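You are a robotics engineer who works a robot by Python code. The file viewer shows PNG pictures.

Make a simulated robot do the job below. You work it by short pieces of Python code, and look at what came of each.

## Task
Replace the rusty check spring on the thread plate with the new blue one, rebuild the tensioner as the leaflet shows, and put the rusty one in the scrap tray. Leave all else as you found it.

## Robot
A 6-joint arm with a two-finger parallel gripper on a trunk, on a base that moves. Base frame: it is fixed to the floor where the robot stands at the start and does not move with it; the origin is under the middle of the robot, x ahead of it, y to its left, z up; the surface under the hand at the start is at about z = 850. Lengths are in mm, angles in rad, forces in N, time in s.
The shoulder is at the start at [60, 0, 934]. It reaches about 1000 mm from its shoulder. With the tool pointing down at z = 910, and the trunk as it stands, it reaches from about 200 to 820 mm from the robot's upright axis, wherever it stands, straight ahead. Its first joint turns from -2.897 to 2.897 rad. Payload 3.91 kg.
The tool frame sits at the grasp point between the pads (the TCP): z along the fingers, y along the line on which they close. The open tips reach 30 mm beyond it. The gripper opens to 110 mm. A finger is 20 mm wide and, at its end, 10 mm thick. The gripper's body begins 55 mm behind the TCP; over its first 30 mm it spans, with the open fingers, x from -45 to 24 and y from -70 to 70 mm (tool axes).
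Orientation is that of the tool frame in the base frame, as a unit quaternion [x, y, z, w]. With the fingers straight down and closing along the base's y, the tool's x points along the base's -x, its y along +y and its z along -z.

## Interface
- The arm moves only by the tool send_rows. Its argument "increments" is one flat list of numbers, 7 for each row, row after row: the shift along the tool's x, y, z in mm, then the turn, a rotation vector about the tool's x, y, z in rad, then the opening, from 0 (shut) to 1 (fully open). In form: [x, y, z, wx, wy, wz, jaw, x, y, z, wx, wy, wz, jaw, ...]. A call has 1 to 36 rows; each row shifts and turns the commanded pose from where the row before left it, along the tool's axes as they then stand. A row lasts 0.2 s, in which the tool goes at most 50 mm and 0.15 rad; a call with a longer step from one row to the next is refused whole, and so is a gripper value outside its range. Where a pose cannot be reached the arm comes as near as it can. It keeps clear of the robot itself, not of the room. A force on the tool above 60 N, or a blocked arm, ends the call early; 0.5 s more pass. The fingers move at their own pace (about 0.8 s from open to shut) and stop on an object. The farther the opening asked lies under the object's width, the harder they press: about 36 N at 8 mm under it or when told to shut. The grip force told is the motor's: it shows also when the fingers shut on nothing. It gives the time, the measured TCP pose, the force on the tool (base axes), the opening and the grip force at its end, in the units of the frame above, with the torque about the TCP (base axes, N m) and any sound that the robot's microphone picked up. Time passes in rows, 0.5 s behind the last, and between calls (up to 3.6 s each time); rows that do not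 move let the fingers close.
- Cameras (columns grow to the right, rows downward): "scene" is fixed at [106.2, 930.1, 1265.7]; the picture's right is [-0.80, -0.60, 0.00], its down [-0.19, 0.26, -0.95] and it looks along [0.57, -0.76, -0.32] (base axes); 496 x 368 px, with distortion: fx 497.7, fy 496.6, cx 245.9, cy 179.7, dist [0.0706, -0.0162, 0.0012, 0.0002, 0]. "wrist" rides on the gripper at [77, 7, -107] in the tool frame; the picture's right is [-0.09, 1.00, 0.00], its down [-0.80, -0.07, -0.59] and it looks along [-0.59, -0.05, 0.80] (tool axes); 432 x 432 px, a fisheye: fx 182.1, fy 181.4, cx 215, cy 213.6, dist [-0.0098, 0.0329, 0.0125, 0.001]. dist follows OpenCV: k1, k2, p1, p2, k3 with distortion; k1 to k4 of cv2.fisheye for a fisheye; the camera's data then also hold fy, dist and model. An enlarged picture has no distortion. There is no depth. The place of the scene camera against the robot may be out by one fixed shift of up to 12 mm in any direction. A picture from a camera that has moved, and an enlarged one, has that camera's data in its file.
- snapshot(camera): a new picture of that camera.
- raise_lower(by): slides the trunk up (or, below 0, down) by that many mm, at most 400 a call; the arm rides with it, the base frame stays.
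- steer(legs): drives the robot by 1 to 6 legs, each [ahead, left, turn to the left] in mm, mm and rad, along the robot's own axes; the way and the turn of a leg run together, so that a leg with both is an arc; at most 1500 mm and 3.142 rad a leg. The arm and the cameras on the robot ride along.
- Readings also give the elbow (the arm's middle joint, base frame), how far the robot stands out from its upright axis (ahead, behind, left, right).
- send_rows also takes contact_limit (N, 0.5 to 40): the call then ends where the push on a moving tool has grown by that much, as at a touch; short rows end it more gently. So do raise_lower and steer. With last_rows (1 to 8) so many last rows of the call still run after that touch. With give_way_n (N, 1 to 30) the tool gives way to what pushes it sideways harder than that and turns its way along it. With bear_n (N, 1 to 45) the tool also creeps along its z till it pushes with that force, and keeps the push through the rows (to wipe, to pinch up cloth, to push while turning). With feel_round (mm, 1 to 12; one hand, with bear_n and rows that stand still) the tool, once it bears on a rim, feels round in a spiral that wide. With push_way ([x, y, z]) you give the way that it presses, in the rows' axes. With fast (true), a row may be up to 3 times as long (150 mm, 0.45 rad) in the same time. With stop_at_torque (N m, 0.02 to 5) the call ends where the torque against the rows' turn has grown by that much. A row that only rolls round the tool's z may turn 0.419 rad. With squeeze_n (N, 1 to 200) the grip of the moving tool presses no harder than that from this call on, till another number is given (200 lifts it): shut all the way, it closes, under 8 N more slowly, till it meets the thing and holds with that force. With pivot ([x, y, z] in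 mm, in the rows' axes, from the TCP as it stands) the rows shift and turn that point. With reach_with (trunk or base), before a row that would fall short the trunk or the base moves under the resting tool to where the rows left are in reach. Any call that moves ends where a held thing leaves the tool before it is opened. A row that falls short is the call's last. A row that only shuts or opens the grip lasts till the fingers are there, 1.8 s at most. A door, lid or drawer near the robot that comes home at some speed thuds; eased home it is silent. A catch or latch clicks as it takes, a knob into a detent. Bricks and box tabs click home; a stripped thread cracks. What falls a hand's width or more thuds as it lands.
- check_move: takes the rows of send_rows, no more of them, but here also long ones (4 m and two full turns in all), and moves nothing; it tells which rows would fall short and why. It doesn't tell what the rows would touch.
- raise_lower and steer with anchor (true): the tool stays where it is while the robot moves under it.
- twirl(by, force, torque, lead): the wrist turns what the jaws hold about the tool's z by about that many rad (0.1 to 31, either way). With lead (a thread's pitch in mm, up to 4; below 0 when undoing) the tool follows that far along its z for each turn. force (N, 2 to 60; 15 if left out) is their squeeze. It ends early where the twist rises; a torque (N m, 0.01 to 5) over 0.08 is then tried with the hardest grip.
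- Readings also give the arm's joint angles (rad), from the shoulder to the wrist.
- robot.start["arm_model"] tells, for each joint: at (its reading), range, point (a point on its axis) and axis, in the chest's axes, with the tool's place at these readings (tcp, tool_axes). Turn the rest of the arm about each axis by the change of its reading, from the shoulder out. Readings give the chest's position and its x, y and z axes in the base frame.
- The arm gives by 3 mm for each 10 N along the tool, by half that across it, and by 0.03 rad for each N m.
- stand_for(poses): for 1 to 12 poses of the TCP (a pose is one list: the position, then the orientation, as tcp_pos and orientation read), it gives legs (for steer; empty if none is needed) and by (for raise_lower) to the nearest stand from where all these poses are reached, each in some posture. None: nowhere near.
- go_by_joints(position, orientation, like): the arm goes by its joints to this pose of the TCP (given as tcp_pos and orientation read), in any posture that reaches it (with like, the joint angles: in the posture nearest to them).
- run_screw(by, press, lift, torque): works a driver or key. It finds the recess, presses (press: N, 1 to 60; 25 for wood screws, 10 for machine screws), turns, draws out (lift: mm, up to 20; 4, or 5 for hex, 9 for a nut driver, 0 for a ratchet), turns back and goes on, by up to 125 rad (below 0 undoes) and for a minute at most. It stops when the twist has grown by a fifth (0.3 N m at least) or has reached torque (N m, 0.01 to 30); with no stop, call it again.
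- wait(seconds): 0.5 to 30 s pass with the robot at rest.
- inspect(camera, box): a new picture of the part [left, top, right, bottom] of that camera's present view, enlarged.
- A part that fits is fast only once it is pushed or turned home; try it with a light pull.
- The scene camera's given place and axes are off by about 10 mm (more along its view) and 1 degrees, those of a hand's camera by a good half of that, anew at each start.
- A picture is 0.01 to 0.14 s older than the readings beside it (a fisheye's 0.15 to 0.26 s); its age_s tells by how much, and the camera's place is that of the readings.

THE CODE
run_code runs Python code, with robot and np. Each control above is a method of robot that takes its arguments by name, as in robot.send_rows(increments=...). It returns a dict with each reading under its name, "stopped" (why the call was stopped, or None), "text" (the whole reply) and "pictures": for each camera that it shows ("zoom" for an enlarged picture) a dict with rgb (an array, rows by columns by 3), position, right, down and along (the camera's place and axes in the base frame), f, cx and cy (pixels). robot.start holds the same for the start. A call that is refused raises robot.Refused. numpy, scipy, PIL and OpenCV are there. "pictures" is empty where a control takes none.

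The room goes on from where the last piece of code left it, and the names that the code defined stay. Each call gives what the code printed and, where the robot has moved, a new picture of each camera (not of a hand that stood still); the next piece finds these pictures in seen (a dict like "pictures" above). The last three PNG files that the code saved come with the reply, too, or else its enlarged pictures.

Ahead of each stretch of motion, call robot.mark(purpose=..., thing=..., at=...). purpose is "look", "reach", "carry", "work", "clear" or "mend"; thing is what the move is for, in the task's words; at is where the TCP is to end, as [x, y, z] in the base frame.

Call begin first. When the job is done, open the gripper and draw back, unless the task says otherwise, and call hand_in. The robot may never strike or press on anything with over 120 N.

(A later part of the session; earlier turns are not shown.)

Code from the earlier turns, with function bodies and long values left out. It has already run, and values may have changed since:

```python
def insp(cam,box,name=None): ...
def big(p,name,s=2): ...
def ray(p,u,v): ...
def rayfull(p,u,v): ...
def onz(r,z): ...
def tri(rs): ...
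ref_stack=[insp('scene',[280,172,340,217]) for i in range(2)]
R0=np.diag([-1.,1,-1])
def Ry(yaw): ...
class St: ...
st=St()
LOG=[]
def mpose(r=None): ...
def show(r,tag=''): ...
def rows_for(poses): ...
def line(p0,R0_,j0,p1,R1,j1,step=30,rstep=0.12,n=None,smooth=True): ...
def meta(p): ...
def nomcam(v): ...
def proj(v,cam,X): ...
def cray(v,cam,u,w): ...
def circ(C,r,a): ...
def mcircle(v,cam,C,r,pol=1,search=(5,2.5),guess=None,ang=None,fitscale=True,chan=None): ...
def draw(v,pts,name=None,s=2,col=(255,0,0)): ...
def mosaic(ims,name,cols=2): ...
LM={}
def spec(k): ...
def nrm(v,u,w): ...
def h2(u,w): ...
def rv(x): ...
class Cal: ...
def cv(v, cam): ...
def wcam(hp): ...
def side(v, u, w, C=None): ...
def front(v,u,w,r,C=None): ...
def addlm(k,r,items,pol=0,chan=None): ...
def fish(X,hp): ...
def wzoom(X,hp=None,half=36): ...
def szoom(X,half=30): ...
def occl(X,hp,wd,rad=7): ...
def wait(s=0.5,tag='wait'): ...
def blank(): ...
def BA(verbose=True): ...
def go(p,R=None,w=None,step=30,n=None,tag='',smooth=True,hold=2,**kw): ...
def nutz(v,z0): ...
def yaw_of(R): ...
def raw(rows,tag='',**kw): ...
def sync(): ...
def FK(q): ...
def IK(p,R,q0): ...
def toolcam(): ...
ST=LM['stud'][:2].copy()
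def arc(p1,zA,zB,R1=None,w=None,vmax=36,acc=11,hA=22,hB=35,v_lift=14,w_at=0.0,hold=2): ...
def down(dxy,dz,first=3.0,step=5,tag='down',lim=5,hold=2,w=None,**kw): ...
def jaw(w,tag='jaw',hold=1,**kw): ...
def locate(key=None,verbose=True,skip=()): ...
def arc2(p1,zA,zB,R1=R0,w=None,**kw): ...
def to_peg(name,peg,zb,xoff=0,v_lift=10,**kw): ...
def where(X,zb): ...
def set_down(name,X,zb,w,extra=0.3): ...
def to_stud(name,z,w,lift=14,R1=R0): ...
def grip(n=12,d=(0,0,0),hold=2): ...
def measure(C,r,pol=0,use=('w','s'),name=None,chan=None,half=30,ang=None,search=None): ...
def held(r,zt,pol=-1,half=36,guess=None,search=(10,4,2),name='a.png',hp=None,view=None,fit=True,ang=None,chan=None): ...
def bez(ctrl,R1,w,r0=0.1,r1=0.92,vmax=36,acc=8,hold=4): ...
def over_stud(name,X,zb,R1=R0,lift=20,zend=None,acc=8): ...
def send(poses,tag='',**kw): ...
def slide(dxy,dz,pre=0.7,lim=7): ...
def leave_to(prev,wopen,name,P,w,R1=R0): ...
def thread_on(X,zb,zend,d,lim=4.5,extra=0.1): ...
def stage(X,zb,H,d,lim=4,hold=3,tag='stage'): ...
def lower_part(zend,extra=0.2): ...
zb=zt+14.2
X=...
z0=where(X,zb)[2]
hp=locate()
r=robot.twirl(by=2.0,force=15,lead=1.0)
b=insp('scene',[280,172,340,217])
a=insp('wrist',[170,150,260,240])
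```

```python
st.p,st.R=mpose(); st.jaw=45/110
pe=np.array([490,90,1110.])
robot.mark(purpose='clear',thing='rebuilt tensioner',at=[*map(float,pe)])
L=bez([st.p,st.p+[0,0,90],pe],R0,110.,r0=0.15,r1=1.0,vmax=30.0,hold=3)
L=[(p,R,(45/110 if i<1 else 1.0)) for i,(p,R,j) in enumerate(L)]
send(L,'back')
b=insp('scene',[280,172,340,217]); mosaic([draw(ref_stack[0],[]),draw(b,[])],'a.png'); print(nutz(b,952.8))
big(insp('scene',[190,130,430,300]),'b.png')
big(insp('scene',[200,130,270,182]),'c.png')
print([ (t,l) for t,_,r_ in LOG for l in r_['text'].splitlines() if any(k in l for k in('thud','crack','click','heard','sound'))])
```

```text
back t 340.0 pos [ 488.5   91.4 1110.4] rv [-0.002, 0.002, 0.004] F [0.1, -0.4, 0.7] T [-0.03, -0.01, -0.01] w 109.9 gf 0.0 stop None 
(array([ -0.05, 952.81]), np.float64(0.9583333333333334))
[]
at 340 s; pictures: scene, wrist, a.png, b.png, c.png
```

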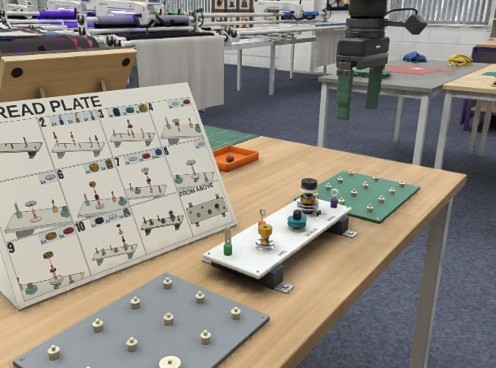

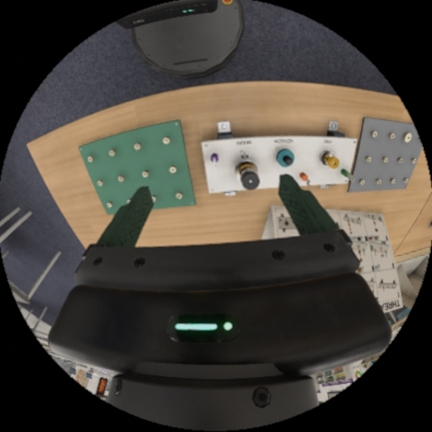

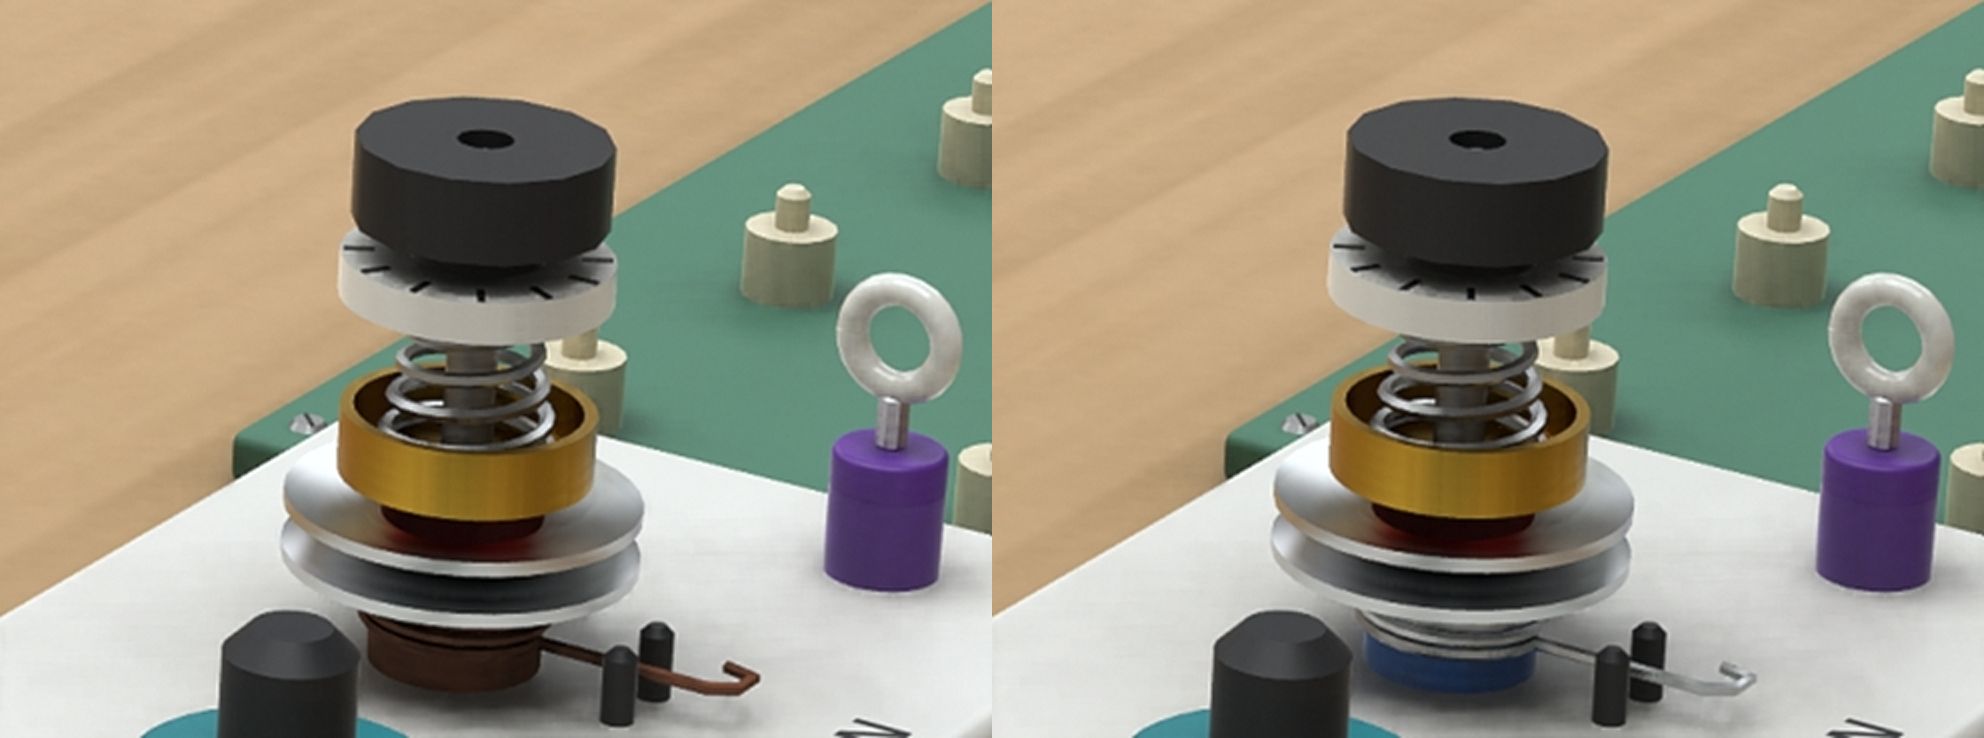

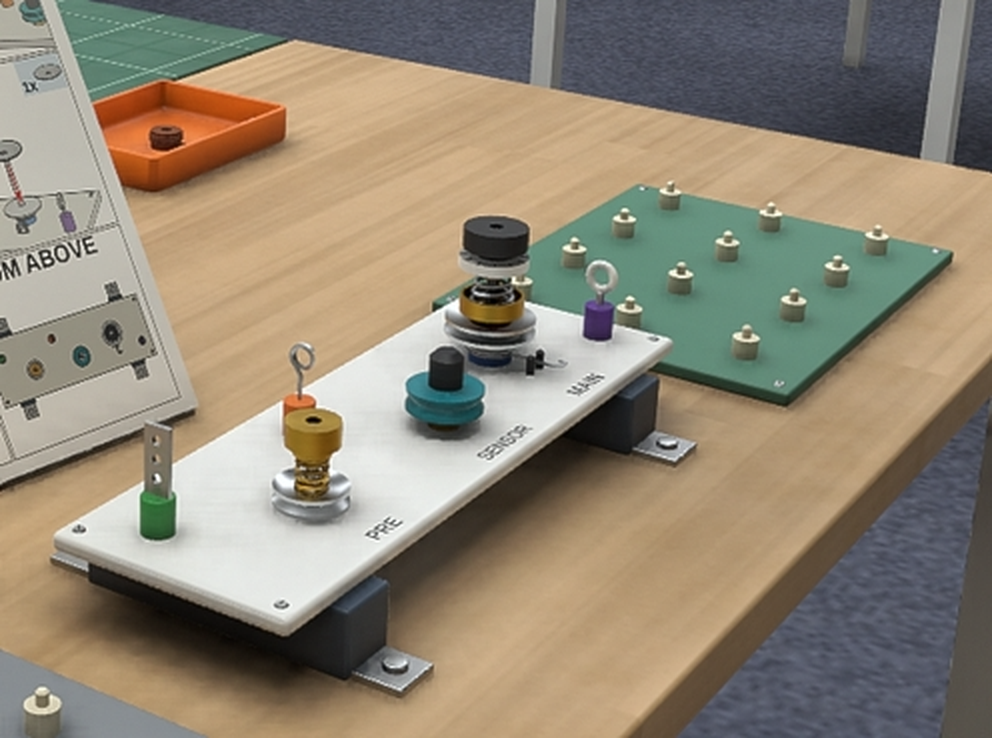

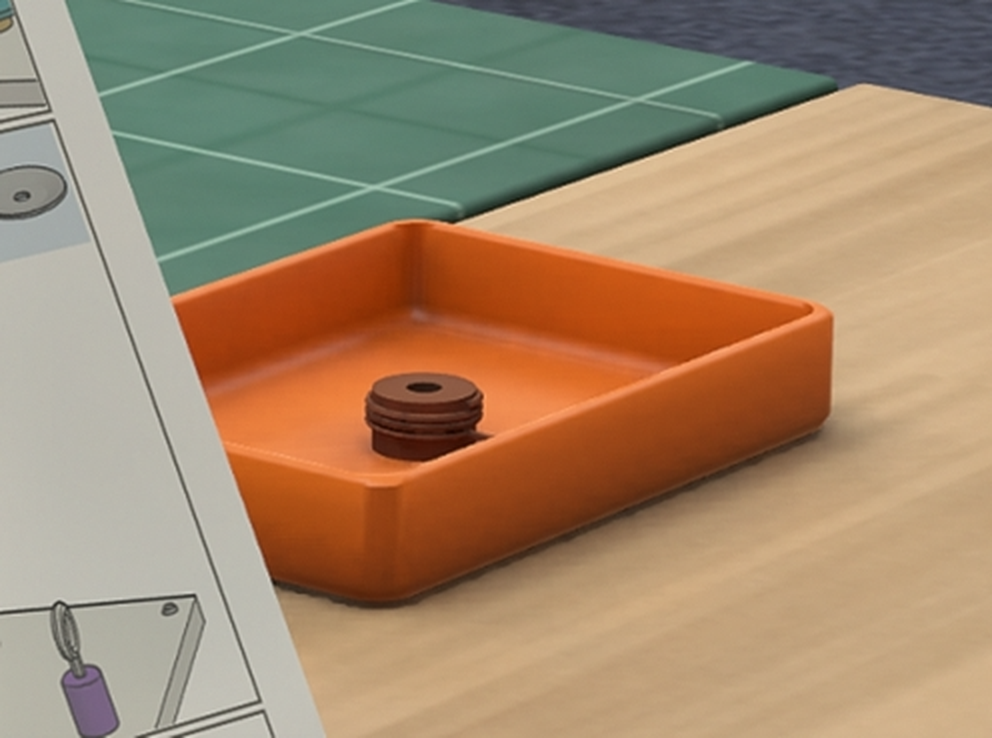

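Request:
hand_in()

```text
Handed in.
```

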